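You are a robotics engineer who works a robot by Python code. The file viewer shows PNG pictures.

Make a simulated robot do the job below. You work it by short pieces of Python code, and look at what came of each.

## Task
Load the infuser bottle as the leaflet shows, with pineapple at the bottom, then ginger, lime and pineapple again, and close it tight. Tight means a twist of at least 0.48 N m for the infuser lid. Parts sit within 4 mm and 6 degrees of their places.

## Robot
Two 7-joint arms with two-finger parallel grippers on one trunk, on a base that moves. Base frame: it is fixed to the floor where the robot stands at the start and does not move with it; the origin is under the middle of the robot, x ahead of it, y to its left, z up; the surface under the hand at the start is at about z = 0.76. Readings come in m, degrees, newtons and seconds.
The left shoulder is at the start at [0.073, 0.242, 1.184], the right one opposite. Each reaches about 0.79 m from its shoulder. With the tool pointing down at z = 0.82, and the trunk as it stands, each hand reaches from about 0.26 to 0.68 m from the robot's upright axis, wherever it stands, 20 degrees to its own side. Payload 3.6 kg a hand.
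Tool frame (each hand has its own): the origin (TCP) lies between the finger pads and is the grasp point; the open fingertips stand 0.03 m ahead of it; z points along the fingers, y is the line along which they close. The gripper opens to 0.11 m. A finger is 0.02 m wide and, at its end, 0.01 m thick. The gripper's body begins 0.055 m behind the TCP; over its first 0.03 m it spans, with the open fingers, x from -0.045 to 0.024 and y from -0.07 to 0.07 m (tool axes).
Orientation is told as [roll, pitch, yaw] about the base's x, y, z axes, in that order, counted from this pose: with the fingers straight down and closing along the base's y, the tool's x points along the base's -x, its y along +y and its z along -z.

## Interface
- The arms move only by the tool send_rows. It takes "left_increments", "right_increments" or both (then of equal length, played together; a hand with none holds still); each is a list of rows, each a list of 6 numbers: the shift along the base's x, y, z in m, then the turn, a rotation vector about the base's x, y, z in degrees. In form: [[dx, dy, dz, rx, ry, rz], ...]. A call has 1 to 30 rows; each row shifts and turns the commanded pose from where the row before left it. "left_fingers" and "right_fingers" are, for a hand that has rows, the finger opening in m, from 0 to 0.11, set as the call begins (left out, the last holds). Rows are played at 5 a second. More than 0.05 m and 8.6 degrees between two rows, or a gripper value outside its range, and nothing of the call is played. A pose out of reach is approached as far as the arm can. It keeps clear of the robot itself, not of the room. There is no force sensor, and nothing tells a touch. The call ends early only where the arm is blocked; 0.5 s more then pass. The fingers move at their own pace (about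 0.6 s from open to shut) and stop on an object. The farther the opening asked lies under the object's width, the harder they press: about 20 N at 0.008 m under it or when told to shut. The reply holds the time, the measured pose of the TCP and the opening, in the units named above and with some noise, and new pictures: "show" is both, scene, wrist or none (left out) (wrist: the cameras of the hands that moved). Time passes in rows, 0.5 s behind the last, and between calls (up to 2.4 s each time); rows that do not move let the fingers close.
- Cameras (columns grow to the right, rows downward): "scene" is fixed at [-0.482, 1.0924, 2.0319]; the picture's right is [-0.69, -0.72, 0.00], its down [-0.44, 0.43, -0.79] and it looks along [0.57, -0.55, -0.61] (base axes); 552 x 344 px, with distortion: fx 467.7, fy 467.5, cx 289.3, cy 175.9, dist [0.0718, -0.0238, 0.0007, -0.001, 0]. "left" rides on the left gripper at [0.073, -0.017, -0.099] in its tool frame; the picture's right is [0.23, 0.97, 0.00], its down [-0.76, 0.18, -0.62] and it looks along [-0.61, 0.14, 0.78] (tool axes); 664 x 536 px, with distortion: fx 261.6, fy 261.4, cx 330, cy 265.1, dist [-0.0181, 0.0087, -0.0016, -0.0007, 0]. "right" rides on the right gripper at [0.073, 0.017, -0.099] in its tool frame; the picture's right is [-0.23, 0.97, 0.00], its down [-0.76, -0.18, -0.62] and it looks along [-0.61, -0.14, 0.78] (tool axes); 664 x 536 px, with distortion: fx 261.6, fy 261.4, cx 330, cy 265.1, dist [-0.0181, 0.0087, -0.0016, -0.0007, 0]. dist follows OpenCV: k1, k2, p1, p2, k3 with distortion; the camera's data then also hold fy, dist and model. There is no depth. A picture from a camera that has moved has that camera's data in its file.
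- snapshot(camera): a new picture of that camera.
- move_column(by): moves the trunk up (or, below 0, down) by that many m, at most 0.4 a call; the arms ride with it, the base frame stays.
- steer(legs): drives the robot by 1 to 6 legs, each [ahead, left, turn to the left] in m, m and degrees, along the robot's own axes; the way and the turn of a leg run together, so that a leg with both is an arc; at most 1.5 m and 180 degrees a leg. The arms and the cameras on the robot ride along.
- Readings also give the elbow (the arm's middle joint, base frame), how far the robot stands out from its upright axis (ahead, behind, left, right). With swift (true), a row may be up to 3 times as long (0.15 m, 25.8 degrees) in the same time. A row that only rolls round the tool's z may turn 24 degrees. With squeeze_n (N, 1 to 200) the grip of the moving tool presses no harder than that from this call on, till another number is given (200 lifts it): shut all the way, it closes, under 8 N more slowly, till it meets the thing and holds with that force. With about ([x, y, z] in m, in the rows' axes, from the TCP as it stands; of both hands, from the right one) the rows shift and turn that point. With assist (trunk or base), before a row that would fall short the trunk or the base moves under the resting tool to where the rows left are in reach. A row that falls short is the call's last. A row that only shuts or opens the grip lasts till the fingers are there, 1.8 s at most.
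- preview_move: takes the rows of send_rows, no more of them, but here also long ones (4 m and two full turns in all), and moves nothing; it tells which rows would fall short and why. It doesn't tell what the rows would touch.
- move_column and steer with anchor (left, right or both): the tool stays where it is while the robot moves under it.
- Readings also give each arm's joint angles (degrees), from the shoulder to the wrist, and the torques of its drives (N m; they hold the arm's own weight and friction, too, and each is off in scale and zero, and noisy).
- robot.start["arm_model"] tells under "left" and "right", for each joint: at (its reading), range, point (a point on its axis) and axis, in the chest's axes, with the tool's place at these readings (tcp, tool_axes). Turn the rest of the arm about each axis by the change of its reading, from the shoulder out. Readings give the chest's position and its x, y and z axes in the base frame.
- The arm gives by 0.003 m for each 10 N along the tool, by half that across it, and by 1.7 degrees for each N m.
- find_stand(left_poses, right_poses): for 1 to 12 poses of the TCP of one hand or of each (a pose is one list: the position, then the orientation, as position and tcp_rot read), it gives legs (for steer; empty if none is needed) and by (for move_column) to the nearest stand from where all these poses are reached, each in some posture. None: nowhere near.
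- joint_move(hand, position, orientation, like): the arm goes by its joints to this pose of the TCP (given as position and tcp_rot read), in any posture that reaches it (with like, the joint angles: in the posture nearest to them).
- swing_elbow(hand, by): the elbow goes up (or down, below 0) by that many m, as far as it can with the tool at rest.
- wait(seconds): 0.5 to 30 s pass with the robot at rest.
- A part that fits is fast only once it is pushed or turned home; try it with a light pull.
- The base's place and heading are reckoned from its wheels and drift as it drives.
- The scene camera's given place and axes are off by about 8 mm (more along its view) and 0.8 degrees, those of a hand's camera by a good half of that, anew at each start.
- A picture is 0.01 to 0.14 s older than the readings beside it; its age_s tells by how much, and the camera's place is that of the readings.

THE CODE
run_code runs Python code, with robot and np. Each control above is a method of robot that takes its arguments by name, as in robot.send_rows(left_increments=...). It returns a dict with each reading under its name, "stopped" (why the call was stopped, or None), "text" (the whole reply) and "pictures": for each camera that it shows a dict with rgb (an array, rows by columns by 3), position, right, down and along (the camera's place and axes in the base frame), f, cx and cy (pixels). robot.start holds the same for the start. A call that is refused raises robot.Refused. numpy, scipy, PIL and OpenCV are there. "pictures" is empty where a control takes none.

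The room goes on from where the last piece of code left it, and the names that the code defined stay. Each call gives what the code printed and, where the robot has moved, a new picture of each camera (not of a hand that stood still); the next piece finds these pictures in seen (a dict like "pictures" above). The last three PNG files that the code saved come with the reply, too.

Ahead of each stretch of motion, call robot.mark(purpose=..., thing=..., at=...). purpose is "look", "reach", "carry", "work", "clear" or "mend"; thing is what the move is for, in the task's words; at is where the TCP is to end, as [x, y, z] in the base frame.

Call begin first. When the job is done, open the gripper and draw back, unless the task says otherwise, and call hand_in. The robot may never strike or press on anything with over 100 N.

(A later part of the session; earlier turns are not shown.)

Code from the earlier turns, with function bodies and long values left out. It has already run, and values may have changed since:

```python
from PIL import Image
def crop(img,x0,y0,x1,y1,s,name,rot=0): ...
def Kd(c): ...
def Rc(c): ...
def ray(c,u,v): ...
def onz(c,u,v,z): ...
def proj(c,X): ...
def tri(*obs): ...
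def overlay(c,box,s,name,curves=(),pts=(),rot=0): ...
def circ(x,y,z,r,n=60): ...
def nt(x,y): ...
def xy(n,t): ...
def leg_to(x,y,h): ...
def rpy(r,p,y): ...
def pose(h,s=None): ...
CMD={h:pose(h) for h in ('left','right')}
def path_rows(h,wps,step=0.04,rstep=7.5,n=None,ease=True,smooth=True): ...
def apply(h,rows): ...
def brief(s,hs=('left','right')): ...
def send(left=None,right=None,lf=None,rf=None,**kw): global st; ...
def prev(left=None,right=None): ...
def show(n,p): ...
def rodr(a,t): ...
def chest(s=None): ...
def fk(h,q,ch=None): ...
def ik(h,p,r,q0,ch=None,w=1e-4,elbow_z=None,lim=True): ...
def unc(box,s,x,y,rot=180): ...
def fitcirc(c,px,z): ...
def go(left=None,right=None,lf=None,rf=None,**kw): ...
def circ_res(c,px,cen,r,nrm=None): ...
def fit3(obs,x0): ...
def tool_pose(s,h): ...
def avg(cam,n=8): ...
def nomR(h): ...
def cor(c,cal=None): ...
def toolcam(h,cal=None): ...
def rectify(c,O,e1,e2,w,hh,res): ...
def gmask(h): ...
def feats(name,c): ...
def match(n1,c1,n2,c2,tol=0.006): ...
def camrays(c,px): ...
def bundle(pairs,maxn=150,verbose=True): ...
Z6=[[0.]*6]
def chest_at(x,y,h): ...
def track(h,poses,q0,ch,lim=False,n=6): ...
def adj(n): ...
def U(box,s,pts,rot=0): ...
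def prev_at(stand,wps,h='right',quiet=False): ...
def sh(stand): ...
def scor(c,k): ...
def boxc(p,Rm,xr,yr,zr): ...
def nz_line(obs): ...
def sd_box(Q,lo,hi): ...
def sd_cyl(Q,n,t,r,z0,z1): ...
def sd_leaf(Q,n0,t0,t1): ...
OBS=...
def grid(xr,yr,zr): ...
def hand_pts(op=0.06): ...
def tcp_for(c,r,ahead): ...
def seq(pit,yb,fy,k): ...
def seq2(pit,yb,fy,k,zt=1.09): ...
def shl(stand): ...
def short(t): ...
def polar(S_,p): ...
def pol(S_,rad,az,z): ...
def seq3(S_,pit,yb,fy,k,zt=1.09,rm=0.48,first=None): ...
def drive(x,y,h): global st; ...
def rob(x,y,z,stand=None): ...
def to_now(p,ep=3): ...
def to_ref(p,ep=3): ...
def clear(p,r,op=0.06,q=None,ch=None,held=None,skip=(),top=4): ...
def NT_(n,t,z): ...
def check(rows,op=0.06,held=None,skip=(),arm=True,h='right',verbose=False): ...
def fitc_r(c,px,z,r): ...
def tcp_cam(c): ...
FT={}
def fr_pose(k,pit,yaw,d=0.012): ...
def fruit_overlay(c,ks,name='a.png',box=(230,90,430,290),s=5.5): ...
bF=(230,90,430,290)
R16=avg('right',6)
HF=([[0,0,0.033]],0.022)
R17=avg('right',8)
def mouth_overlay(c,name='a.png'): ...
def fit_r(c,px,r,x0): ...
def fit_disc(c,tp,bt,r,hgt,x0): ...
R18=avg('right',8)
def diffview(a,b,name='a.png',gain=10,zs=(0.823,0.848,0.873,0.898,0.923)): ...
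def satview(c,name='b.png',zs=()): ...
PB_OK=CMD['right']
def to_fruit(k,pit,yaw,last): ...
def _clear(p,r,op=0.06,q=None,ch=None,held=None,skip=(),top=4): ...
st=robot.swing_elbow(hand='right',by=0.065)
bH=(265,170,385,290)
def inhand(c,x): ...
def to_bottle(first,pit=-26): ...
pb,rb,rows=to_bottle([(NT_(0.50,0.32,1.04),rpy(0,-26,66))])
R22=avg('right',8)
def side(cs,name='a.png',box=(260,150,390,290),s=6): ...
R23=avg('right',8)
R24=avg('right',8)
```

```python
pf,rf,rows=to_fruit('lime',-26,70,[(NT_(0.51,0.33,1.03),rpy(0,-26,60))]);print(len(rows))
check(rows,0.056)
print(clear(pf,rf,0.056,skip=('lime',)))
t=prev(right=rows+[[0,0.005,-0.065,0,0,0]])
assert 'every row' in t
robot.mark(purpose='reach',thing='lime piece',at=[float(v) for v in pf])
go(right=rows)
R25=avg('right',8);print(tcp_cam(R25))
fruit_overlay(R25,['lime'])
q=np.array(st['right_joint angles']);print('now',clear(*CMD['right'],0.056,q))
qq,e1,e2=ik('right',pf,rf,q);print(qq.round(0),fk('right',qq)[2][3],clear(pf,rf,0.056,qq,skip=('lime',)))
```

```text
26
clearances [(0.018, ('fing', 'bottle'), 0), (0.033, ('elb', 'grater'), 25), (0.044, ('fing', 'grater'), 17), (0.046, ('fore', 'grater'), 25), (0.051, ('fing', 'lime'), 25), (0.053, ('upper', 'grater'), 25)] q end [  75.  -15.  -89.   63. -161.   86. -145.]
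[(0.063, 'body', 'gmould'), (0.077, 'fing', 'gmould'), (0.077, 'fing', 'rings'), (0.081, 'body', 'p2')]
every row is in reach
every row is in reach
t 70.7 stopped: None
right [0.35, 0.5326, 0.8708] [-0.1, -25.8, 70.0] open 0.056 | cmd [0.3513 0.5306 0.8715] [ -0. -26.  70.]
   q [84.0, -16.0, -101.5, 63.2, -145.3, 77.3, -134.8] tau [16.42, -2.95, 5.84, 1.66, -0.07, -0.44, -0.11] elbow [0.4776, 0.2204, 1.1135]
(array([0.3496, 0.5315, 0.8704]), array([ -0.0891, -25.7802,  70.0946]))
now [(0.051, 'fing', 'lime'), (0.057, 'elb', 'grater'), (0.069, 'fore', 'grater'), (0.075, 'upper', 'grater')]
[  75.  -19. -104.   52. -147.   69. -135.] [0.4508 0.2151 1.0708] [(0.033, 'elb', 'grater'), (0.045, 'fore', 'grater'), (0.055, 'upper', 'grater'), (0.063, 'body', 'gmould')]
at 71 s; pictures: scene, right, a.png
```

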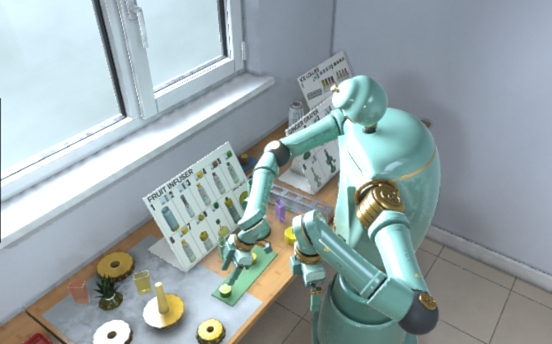

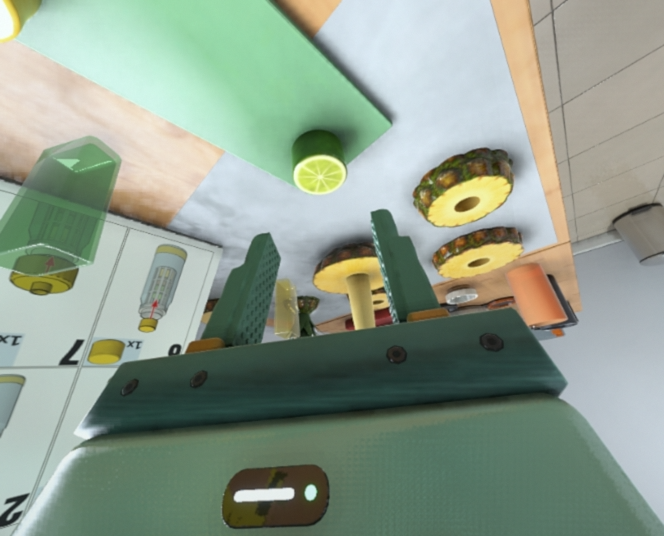

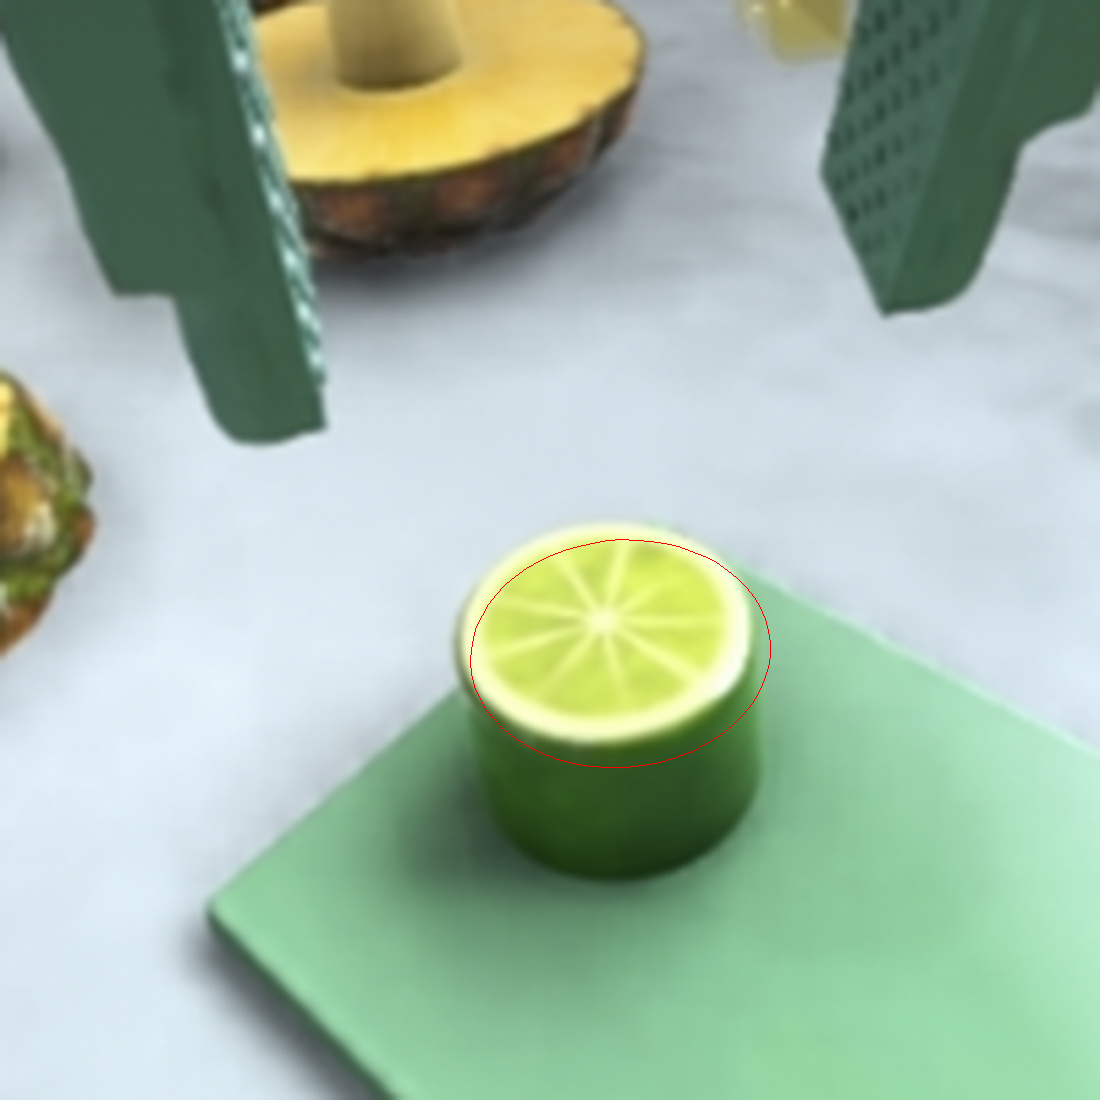

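```python
t25=U(bF,5.5,[(456,645),(483,575),(545,532),(615,519),(695,540),(742,590),(753,635),(720,700),(600,748),(495,720)],180)
g=fitcirc(cor(R25),t25,0.7905);print(g,to_now(FT['lime'][:3]))
pf=tcp_for([g[0][0],g[0][1],0.7795],rf,0.03)
go(right=path_rows('right',[(pf,rf)],step=0.03))
send(right=Z6,rf=0.0,squeeze_n=10)
R26=avg('right',6);print(tcp_cam(R26))
side([R16,R26],box=bH,s=6.5)
```

```text
(array([0.3557, 0.5515, 0.0187]), np.float64(0.0004429104975417833)) [0.3558 0.5479 0.79  ]
every row is in reach
t 71.8 stopped: None
right [0.3504, 0.5426, 0.8065] [0.0, -25.9, 70.1] open 0.056 | cmd [0.3512 0.5391 0.8065] [  0. -26.  70.]
   q [74.5, -20.8, -102.4, 48.2, -147.1, 68.4, -137.8] tau [15.51, -4.33, 4.17, 2.17, -0.16, -0.4, -0.04] elbow [0.4411, 0.2152, 1.0679]
t 73.2 stopped: None
right [0.3519, 0.5414, 0.8073] [-0.1, -25.8, 70.1] open 0.0358 | cmd [0.3512 0.5391 0.8065] [  0. -26.  70.]
   q [74.6, -20.6, -102.4, 48.4, -146.9, 68.6, -137.8] tau [15.73, -4.88, 4.62, 2.17, -0.08, -0.42, -0.14] elbow [0.4425, 0.2144, 1.0697]
(array([0.3521, 0.5405, 0.8058]), array([ -0.0261, -25.7134,  70.0621]))
at 73 s; pictures: scene, right, a.png
```

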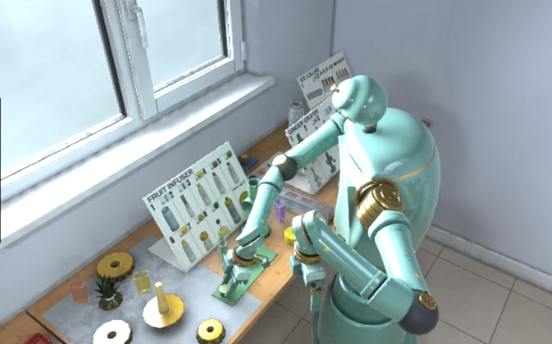

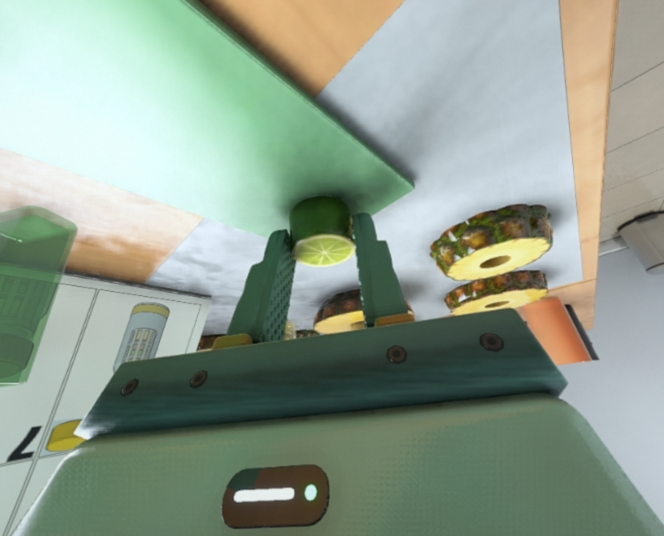

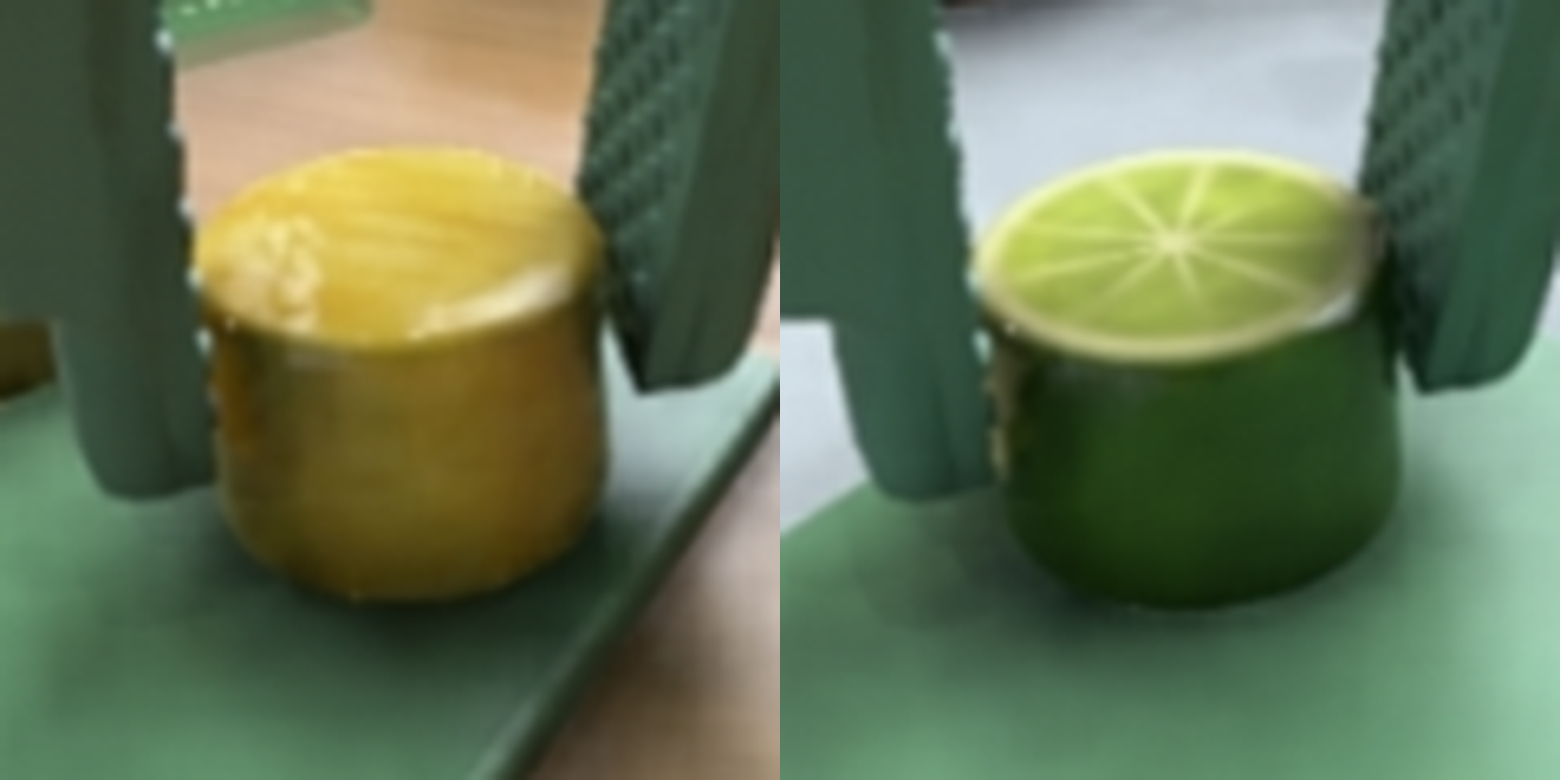

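```python
pb,rb,rows=to_bottle([(NT_(0.50,0.34,1.04),rpy(0,-26,60))]);print(len(rows))
check(rows,0.038,HF,skip=('lime',('held','bottle'),('held','table')))
robot.mark(purpose='carry',thing='lime piece',at=[float(v) for v in PB_OK[0]])
go(right=rows)
OBS.pop('lime')
R27=avg('right',8);print(tcp_cam(R27))
side([R22,R27])
```

```text
30
clearances [(0.023, ('fing', 'bottle'), 29), (0.039, ('elb', 'grater'), 0), (0.041, ('held', 'grater'), 11), (0.051, ('fore', 'grater'), 0), (0.053, ('fing', 'grater'), 10), (0.057, ('body', 'sill'), 29)] q end [ 126.  112. -107.   93. -157.  107. -150.]
every row is in reach
t 79.6 stopped: None
right [0.8709, -0.2546, 1.012] [-0.3, -26.2, -35.9] open 0.0352 | cmd [ 0.87   -0.2579  1.011 ] [  0. -26. -36.]
   q [98.4, 109.4, -92.3, 92.8, -142.9, 93.8, -138.4] tau [3.9, 0.15, 7.36, 1.12, -0.07, -0.36, -0.15] elbow [0.5424, -0.3267, 1.1904]
(array([ 0.8698, -0.2565,  1.0104]), array([ -0.1222, -26.0591, -36.0155]))
at 80 s; pictures: scene, right, a.png
```

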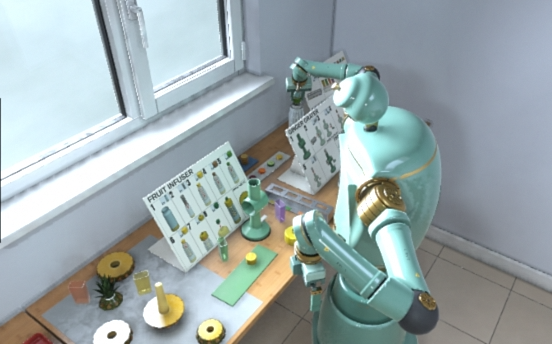

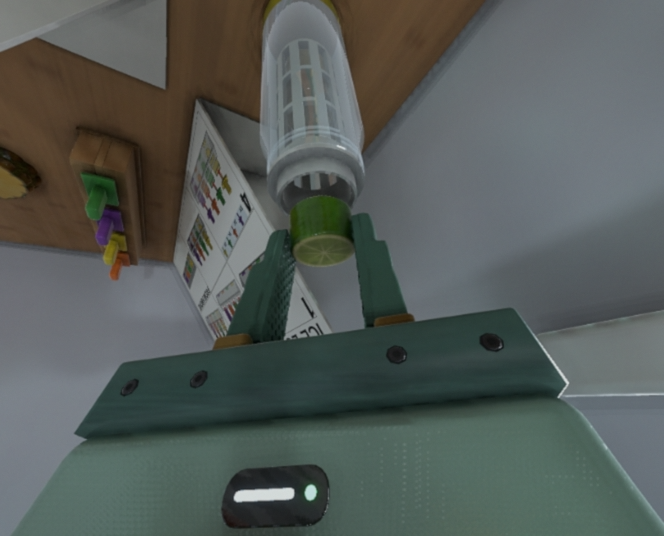

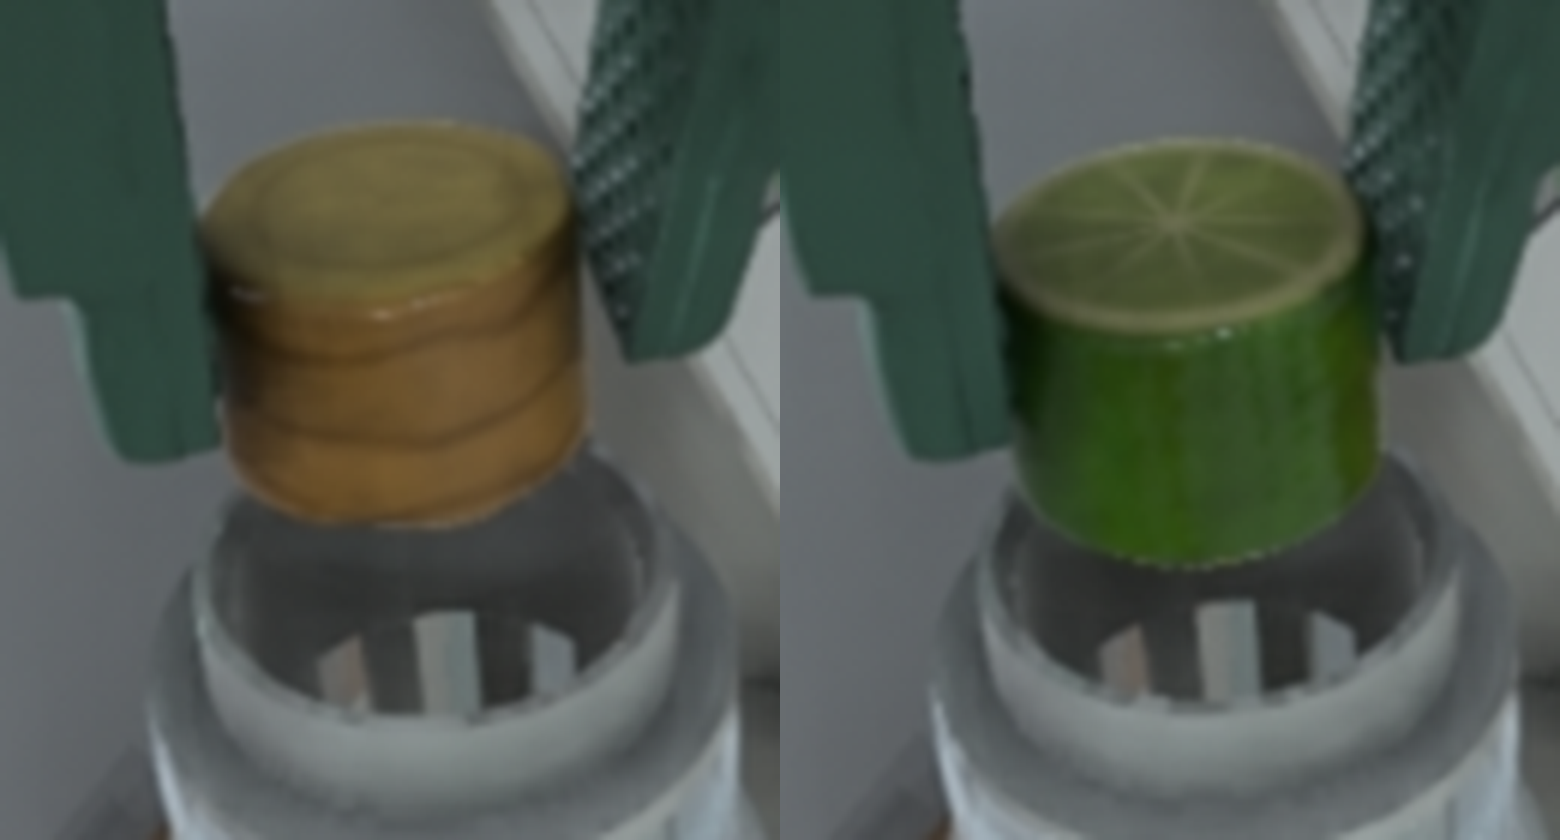

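```python
go(right=[[0.0014,-0.0011,-0.009,0,0,0],[0,0,-0.009,0,0,0]])
R28=avg('right',8);print(tcp_cam(R28))
side([R18,R28])
```

```text
every row is in reach
t 80.5 stopped: None
right [0.8723, -0.2571, 0.9922] [-0.3, -26.1, -35.9] open 0.0352 | cmd [ 0.8714 -0.259   0.993 ] [  0. -26. -36.]
   q [98.0, 109.7, -93.3, 92.5, -141.6, 91.3, -137.1] tau [3.87, -0.27, 7.12, 0.55, -0.16, -0.31, -0.15] elbow [0.5402, -0.326, 1.1842]
(array([ 0.8716, -0.2576,  0.993 ]), array([ -0.2164, -26.1686, -35.9175]))
at 80 s; pictures: scene, right, a.png
```

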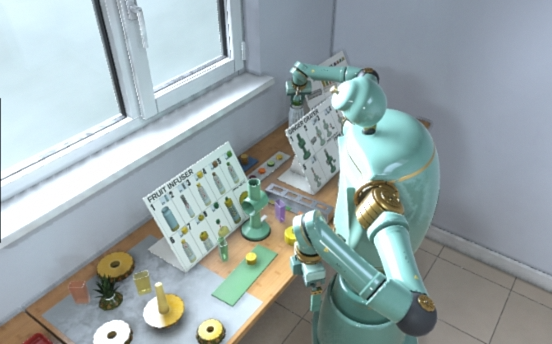

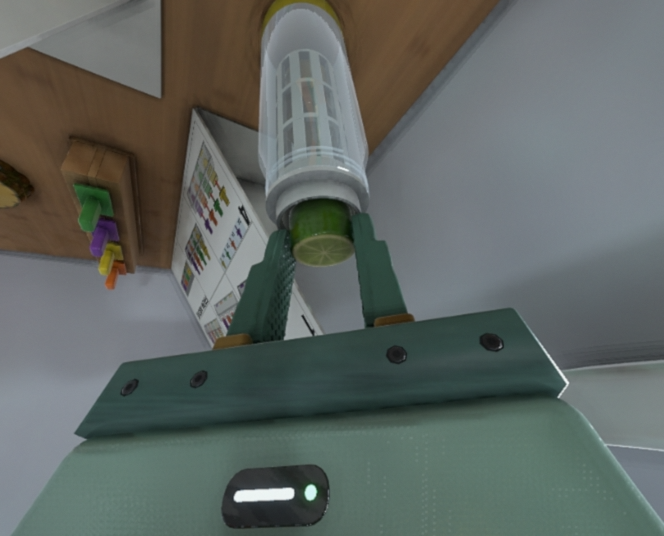

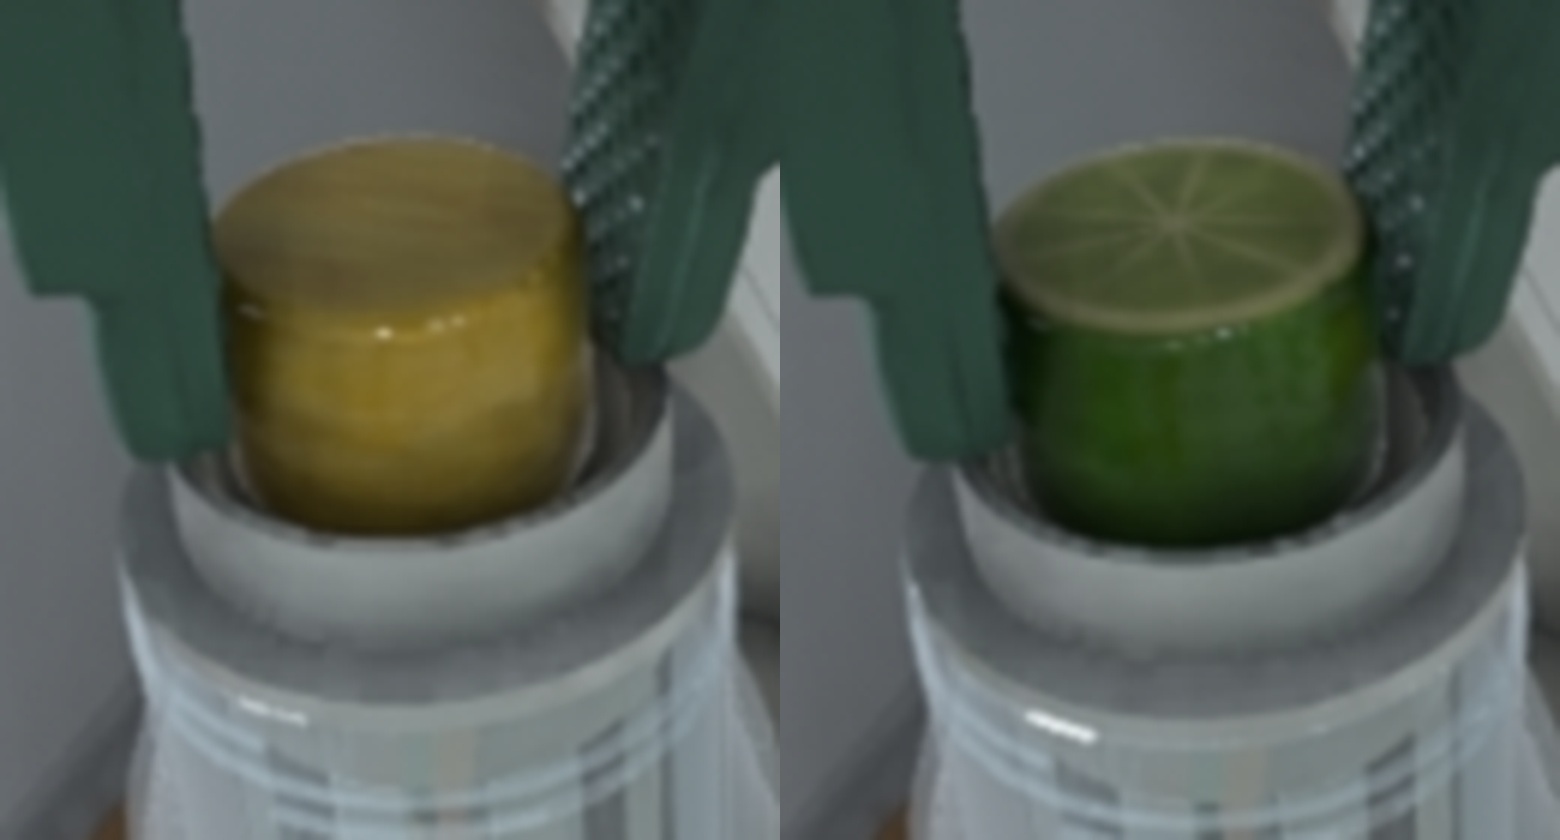

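```python
robot.mark(purpose='clear',thing='lime piece',at=[float(v) for v in CMD['right'][0]+[0,0,0.03]])
send(right=Z6,rf=0.056)
R29=avg('right',8)
diffview(R28,R29,zs=(0.875,0.90))
crop(R29['rgb'],240,0,400,260,4.5,'b.png',180)
q1=np.array([90.1, 8.8, -123.4, 112.0, -164.3, 81.8, -92.7])
for yaw in (40,50,60,70):
    p_,r_=fr_pose('p2',-26,yaw,0.0105)
    for ez in (1.08,1.10,1.12):
        qq,e1,e2=ik('right',p_,r_,q1,elbow_z=ez);print(yaw,ez,qq.round(0),fk('right',qq)[2][3][2].round(3),clear(p_,r_,0.054,qq,skip=('p2',),top=2))
```

```text
t 81.1 stopped: None
right [0.8719, -0.2575, 0.9924] [0.2, -26.1, -36.1] open 0.0562 | cmd [ 0.8714 -0.259   0.993 ] [  0. -26. -36.]
   q [98.2, 110.0, -93.4, 92.7, -141.4, 90.8, -136.9] tau [3.11, -0.07, 6.93, 1.11, -0.2, -0.37, -0.12] elbow [0.5405, -0.3284, 1.1819]
40 1.08 [  81.   -0. -112.   94. -164.   97.  -95.] 1.081 [(0.008, 'elb', 'grater'), (0.016, 'fore', 'grater')]
40 1.1 [  85.   -2. -116.   94. -159.   92.  -89.] 1.1 [(0.017, 'elb', 'grater'), (0.024, 'fore', 'grater')]
40 1.12 [  89.   -4. -120.   94. -154.   87.  -84.] 1.12 [(0.03, 'elb', 'grater'), (0.034, 'fore', 'grater')]
50 1.08 [  82.    3. -112.   97. -164.   91. -100.] 1.084 [(0.012, 'elb', 'grater'), (0.015, 'fore', 'grater')]
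50 1.1 [  85.    1. -116.   97. -160.   87.  -96.] 1.1 [(0.019, 'elb', 'grater'), (0.02, 'fore', 'grater')]
50 1.12 [  89.   -1. -120.   97. -155.   83.  -91.] 1.12 [(0.028, 'fore', 'grater'), (0.03, 'elb', 'grater')]
60 1.08 [  82.    6. -112.  100. -164.   86. -107.] 1.083 [(0.013, 'fore', 'grater'), (0.017, 'elb', 'grater')]
60 1.1 [  85.    4. -116.  100. -160.   82. -103.] 1.1 [(0.017, 'fore', 'grater'), (0.023, 'elb', 'grater')]
60 1.12 [  89.    2. -120.  100. -156.   78.  -97.] 1.12 [(0.023, 'fore', 'grater'), (0.032, 'elb', 'grater')]
70 1.08 [  81.    9. -111.  101. -163.   80. -116.] 1.081 [(0.009, 'fore', 'grater'), (0.025, 'elb', 'grater')]
70 1.1 [  85.    7. -116.  101. -160.   76. -110.] 1.101 [(0.012, 'fore', 'grater'), (0.029, 'elb', 'grater')]
70 1.12 [  89.    5. -120.  101. -156.   72. -105.] 1.12 [(0.018, 'fore', 'grater'), (0.036, 'elb', 'grater')]
at 81 s; pictures: scene, right, a.png, b.png
```

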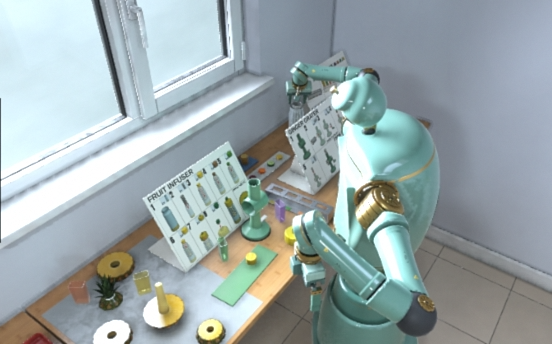

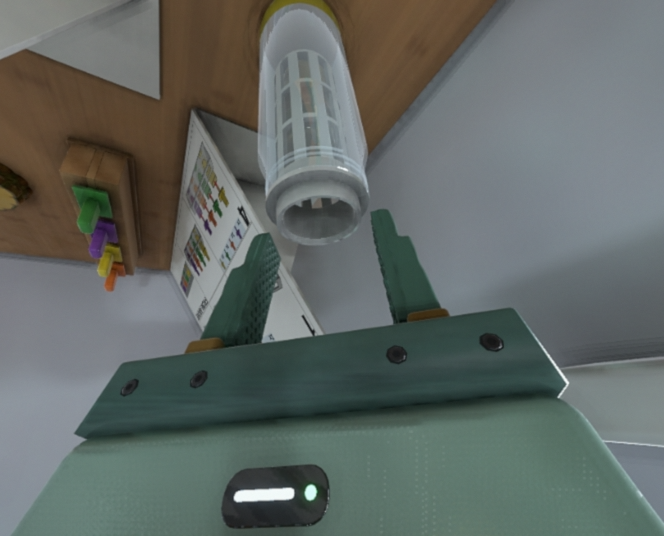

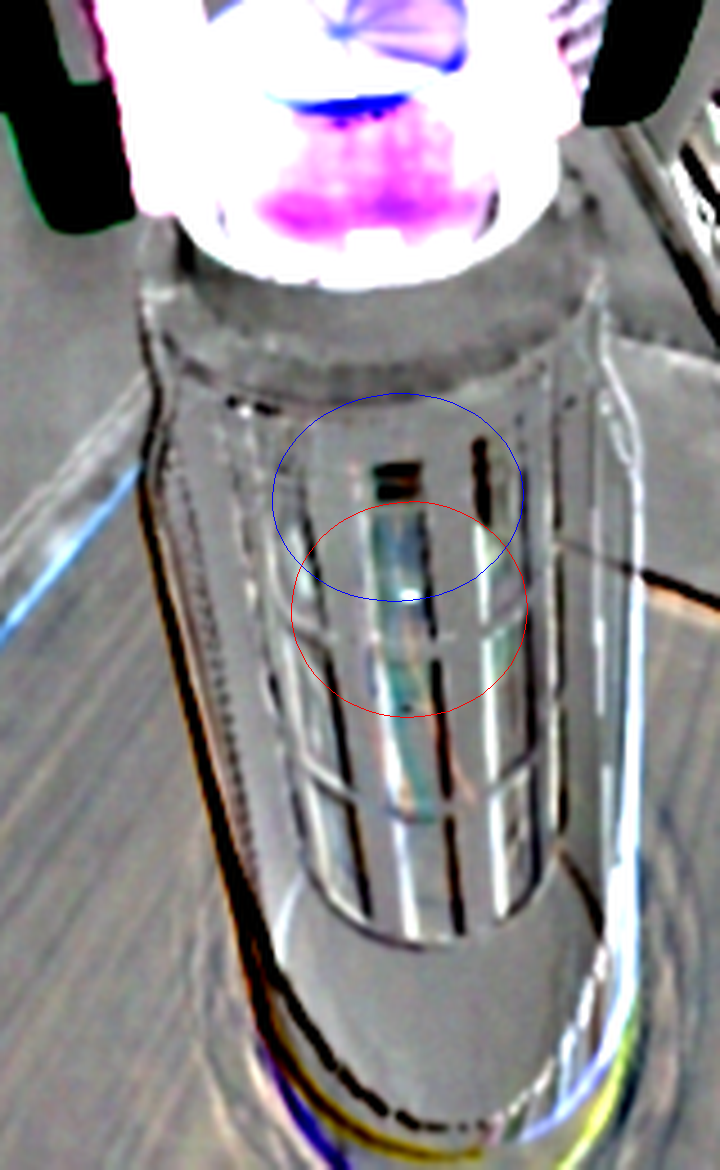

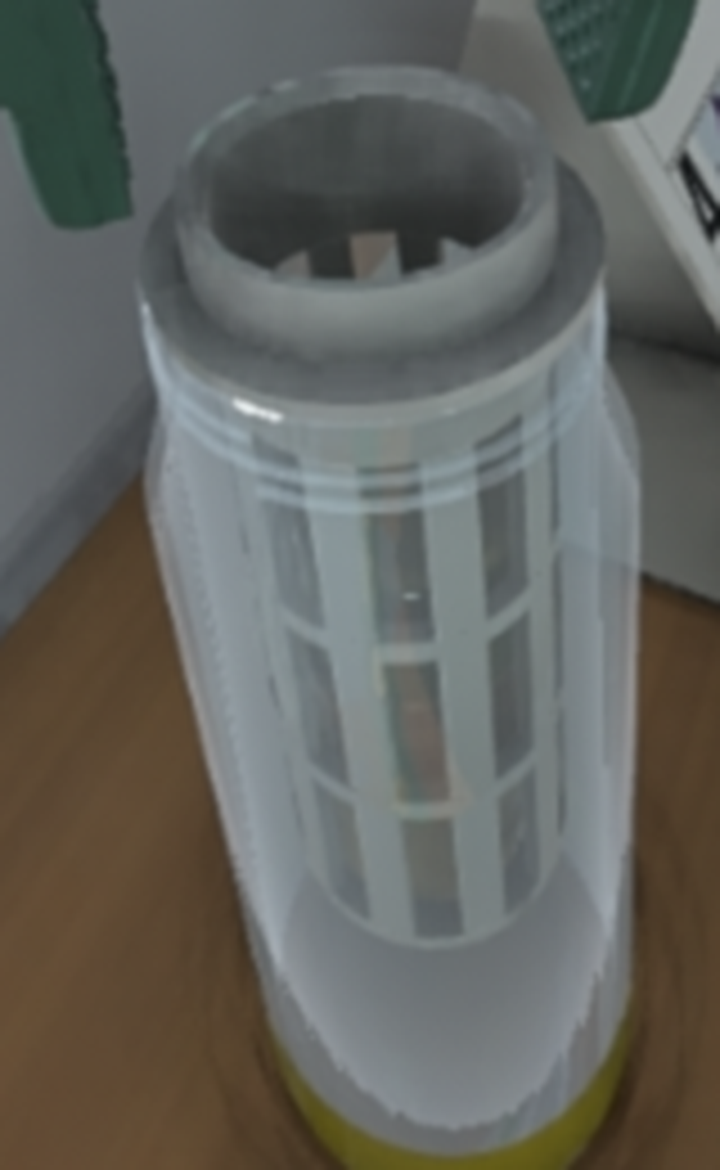

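```python
def to_fruit(k,pit,yaw,last):
    pf,rf=fr_pose(k,pit,yaw,d=0.0105); p0,r0=CMD['right']
    W_=[(p0+[-0.004,0.004,0.035],r0),(NT_(0.775,-0.32,1.07),rpy(0,pit,-26)),(NT_(0.725,-0.10,1.085),rpy(0,pit,-3)),(NT_(0.62,0.11,1.088),rpy(0,pit,28))]+last+[(pf+[-0.003,-0.004,0.065],rf)]
    return pf,rf,path_rows('right',W_,step=0.047,rstep=8.2)
pf,rf,rows=to_fruit('p2',-26,50,[(NT_(0.485,0.25,1.03),rpy(0,-26,46))]);print(len(rows))
check(rows,0.056)
t=prev(right=rows+[[0.003,0.004,-0.065,0,0,0]])
assert 'every row' in t
robot.mark(purpose='reach',thing='second pineapple piece',at=[float(v) for v in pf])
go(right=rows)
R30=avg('right',8);print(tcp_cam(R30))
fruit_overlay(R30,['p2'])
q=np.array(st['right_joint angles']);print('now',clear(*CMD['right'],0.056,q))
qq,e1,e2=ik('right',pf,rf,q);print(qq.round(0),fk('right',qq)[2][3],clear(pf,rf,0.056,qq,skip=('p2',)))
```

```text
25
clearances [(0.017, ('fing', 'bottle'), 0), (0.029, ('fing', 'grater'), 18), (0.044, ('elb', 'grater'), 24), (0.048, ('fore', 'grater'), 24), (0.052, ('fing', 'p2'), 24), (0.054, ('body', 'grater'), 24)] q end [  86.    5. -105.  105. -164.  102. -107.]
every row is in reach
every row is in reach
t 87.0 stopped: None
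right [0.3953, 0.3852, 0.8717] [0.0, -25.9, 49.6] open 0.0562 | cmd [0.3966 0.3838 0.8715] [ -0. -26.  50.]
   q [97.0, 0.5, -115.8, 104.8, -150.5, 88.1, -92.3] tau [14.24, 0.4, 6.11, 1.26, -0.15, -0.16, -0.1] elbow [0.5602, 0.1811, 1.1652]
(array([0.396 , 0.384 , 0.8707]), array([  0.0012, -25.8922,  49.6897]))
now [(0.052, 'fing', 'p2'), (0.054, 'body', 'grater'), (0.061, 'fing', 'grater'), (0.076, 'fore', 'grater')]
[  89.   -1. -120.   97. -156.   83.  -91.] [0.553  0.1802 1.1197] [(0.029, 'fore', 'grater'), (0.03, 'elb', 'grater'), (0.046, 'body', 'grater'), (0.058, 'fing', 'grater')]
at 87 s; pictures: scene, right, a.png
```

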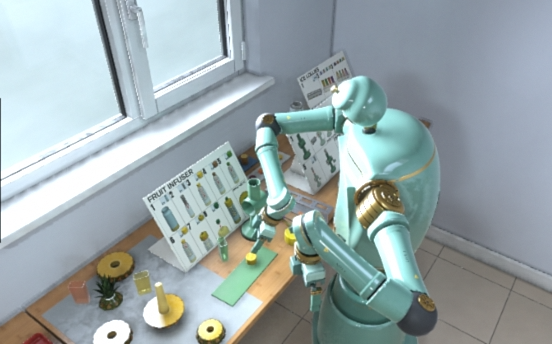

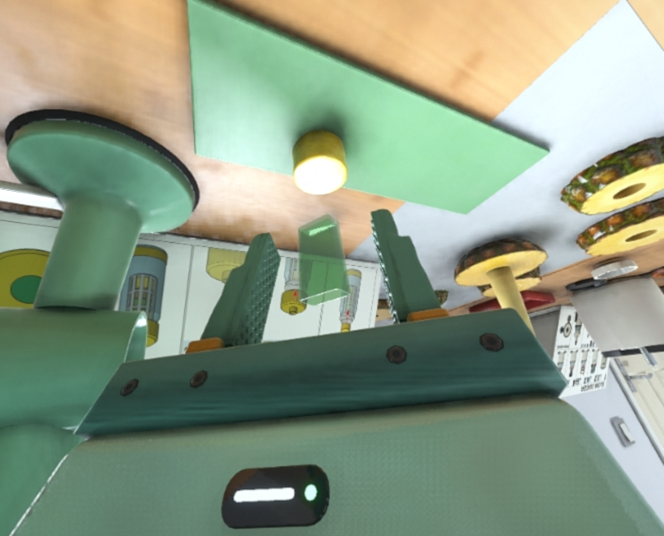

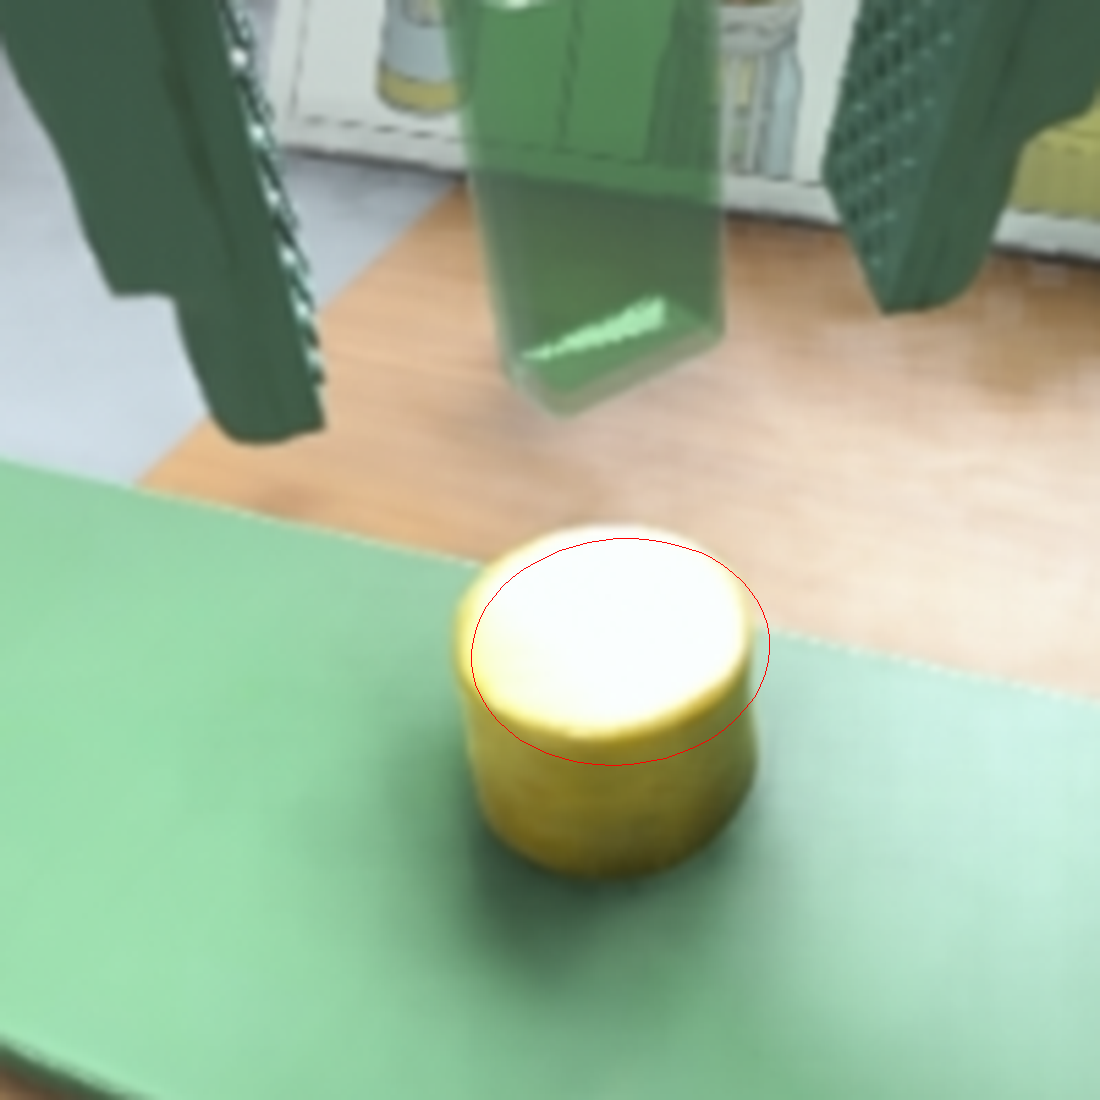

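```python
t30=U(bF,5.5,[(454,640),(480,572),(545,533),(615,522),(695,540),(740,588),(751,635),(718,700),(600,748),(493,718)],180)
g=fitcirc(cor(R30),t30,0.791);print(g,to_now(FT['p2'][:3]))
pf=tcp_for([g[0][0],g[0][1],0.7795],rf,0.03)
go(right=path_rows('right',[(pf,rf)],step=0.03))
send(right=Z6,rf=0.0,squeeze_n=10)
R31=avg('right',6);print(tcp_cam(R31))
side([R16,R31],box=bH,s=6.5)
```

```text
(array([0.4083, 0.4009, 0.0186]), np.float64(0.0003633703718346551)) [0.408  0.3979 0.791 ]
every row is in reach
t 88.3 stopped: None
right [0.3992, 0.391, 0.8057] [0.0, -25.9, 49.6] open 0.0562 | cmd [0.3999 0.3908 0.8065] [ -0. -26.  50.]
   q [89.0, -1.6, -120.6, 95.9, -154.8, 82.0, -90.5] tau [14.21, -1.26, 5.34, 1.54, -0.16, -0.22, -0.08] elbow [0.5516, 0.1842, 1.1209]
t 89.8 stopped: None
right [0.3991, 0.3914, 0.8057] [-0.1, -25.9, 49.6] open 0.035 | cmd [0.3999 0.3908 0.8065] [ -0. -26.  50.]
   q [89.0, -1.7, -120.6, 95.7, -154.7, 82.0, -90.6] tau [14.7, -0.61, 5.33, 2.11, -0.1, -0.12, -0.07] elbow [0.549, 0.1828, 1.1188]
(array([0.3992, 0.3907, 0.8053]), array([ -0.0585, -25.8764,  49.6312]))
at 90 s; pictures: scene, right, a.png
```

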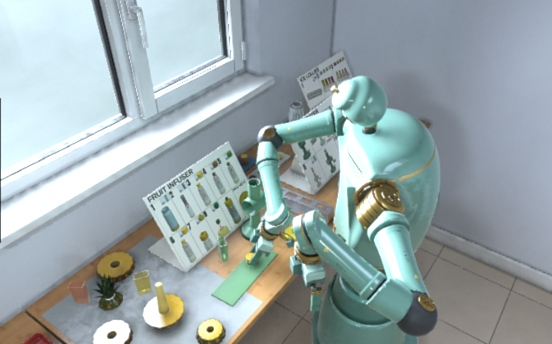

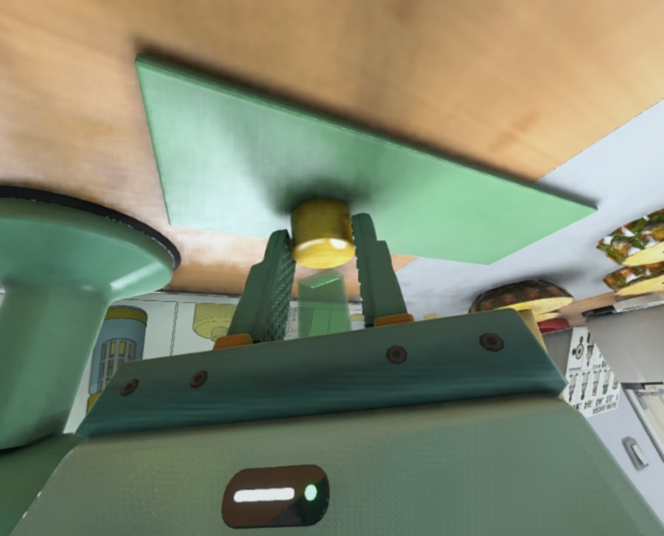

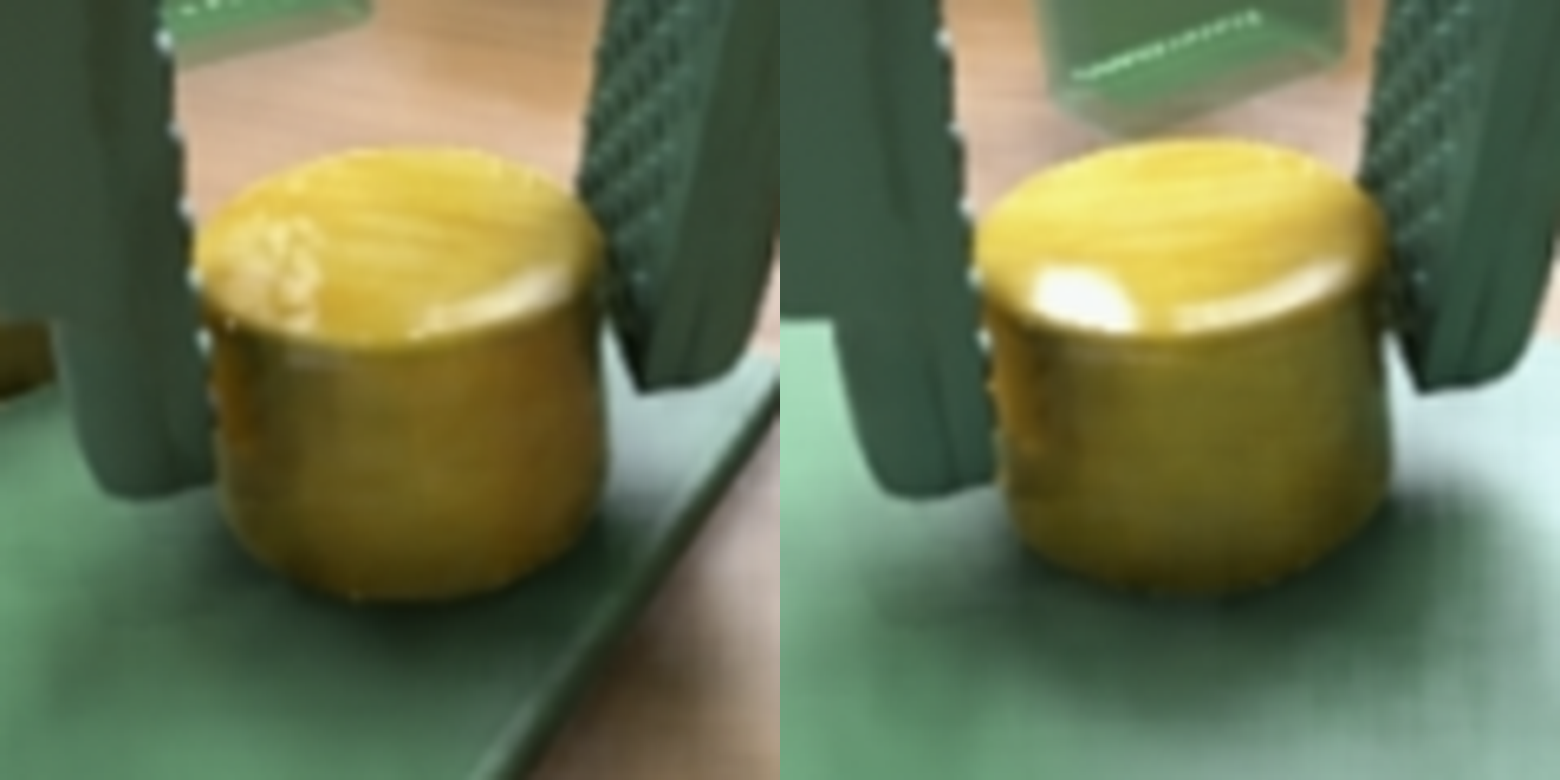

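```python
pb,rb,rows=to_bottle([(NT_(0.485,0.25,1.04),rpy(0,-26,46))]);print(len(rows))
check(rows,0.038,HF,skip=('p2',('held','bottle'),('held','table')))
robot.mark(purpose='carry',thing='second pineapple piece',at=[float(v) for v in PB_OK[0]])
go(right=rows)
OBS.pop('p2')
R32=avg('right',8);print(tcp_cam(R32))
side([R17,R32])
```

```text
27
clearances [(0.023, ('fing', 'bottle'), 26), (0.025, ('held', 'grater'), 8), (0.038, ('fing', 'grater'), 7), (0.044, ('fore', 'grater'), 0), (0.048, ('body', 'grater'), 0), (0.048, ('elb', 'grater'), 0)] q end [ 134.  113. -111.   93. -162.  111. -154.]
every row is in reach
t 95.7 stopped: None
right [0.8702, -0.2578, 1.0107] [-0.2, -26.0, -36.0] open 0.0348 | cmd [ 0.87   -0.2579  1.011 ] [  0. -26. -36.]
   q [98.2, 109.8, -91.4, 92.6, -142.6, 94.2, -139.2] tau [3.76, -0.11, 6.96, 0.39, -0.07, -0.41, -0.14] elbow [0.5383, -0.3279, 1.188]
(array([ 0.8688, -0.2581,  1.0104]), array([ -0.1649, -25.871 , -36.0338]))
at 96 s; pictures: scene, right, a.png
```

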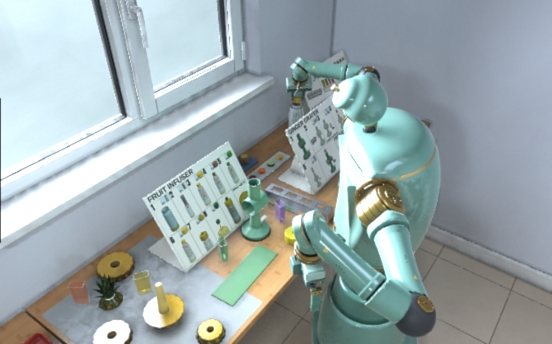

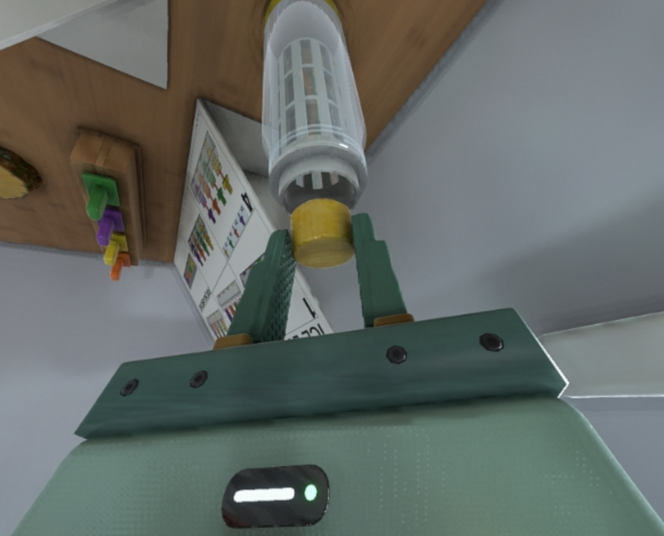

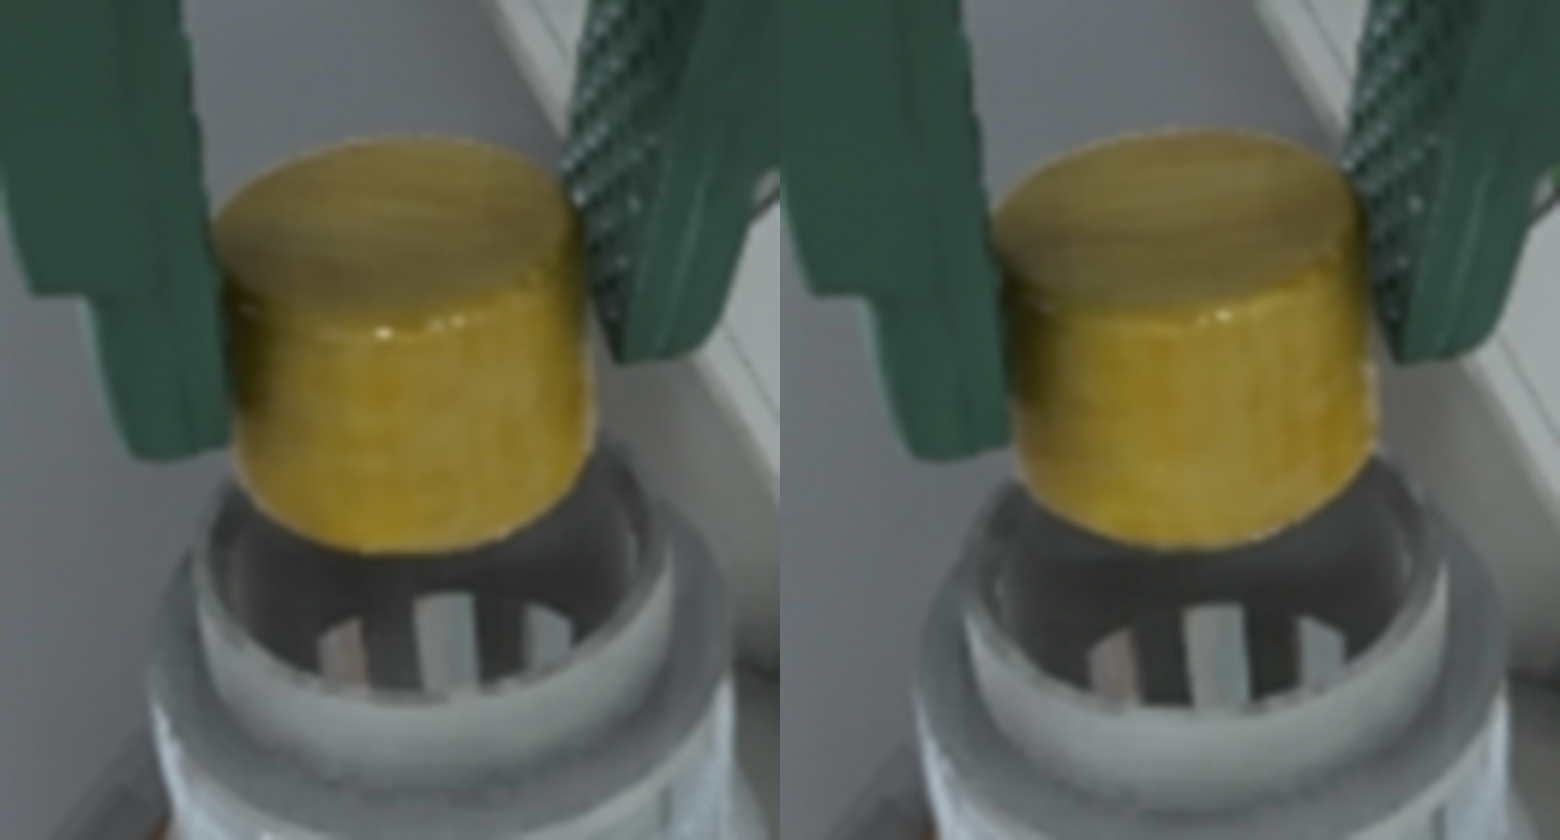

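```python
go(right=[[0.0005,0.0006,-0.009,0,0,0],[0,0,-0.009,0,0,0]])
R33=avg('right',8);print(tcp_cam(R33))
side([R18,R33])
```

```text
every row is in reach
t 96.6 stopped: None
right [0.8713, -0.2571, 0.992] [-0.1, -25.9, -36.0] open 0.0348 | cmd [ 0.8705 -0.2573  0.993 ] [  0. -26. -36.]
   q [98.2, 109.3, -94.7, 92.0, -141.3, 90.2, -136.2] tau [3.73, 0.56, 7.29, 0.84, -0.19, -0.33, -0.18] elbow [0.542, -0.3283, 1.1866]
(array([ 0.8713, -0.2565,  0.9916]), array([ -0.0792, -25.8634, -36.0191]))
at 97 s; pictures: scene, right, a.png
```

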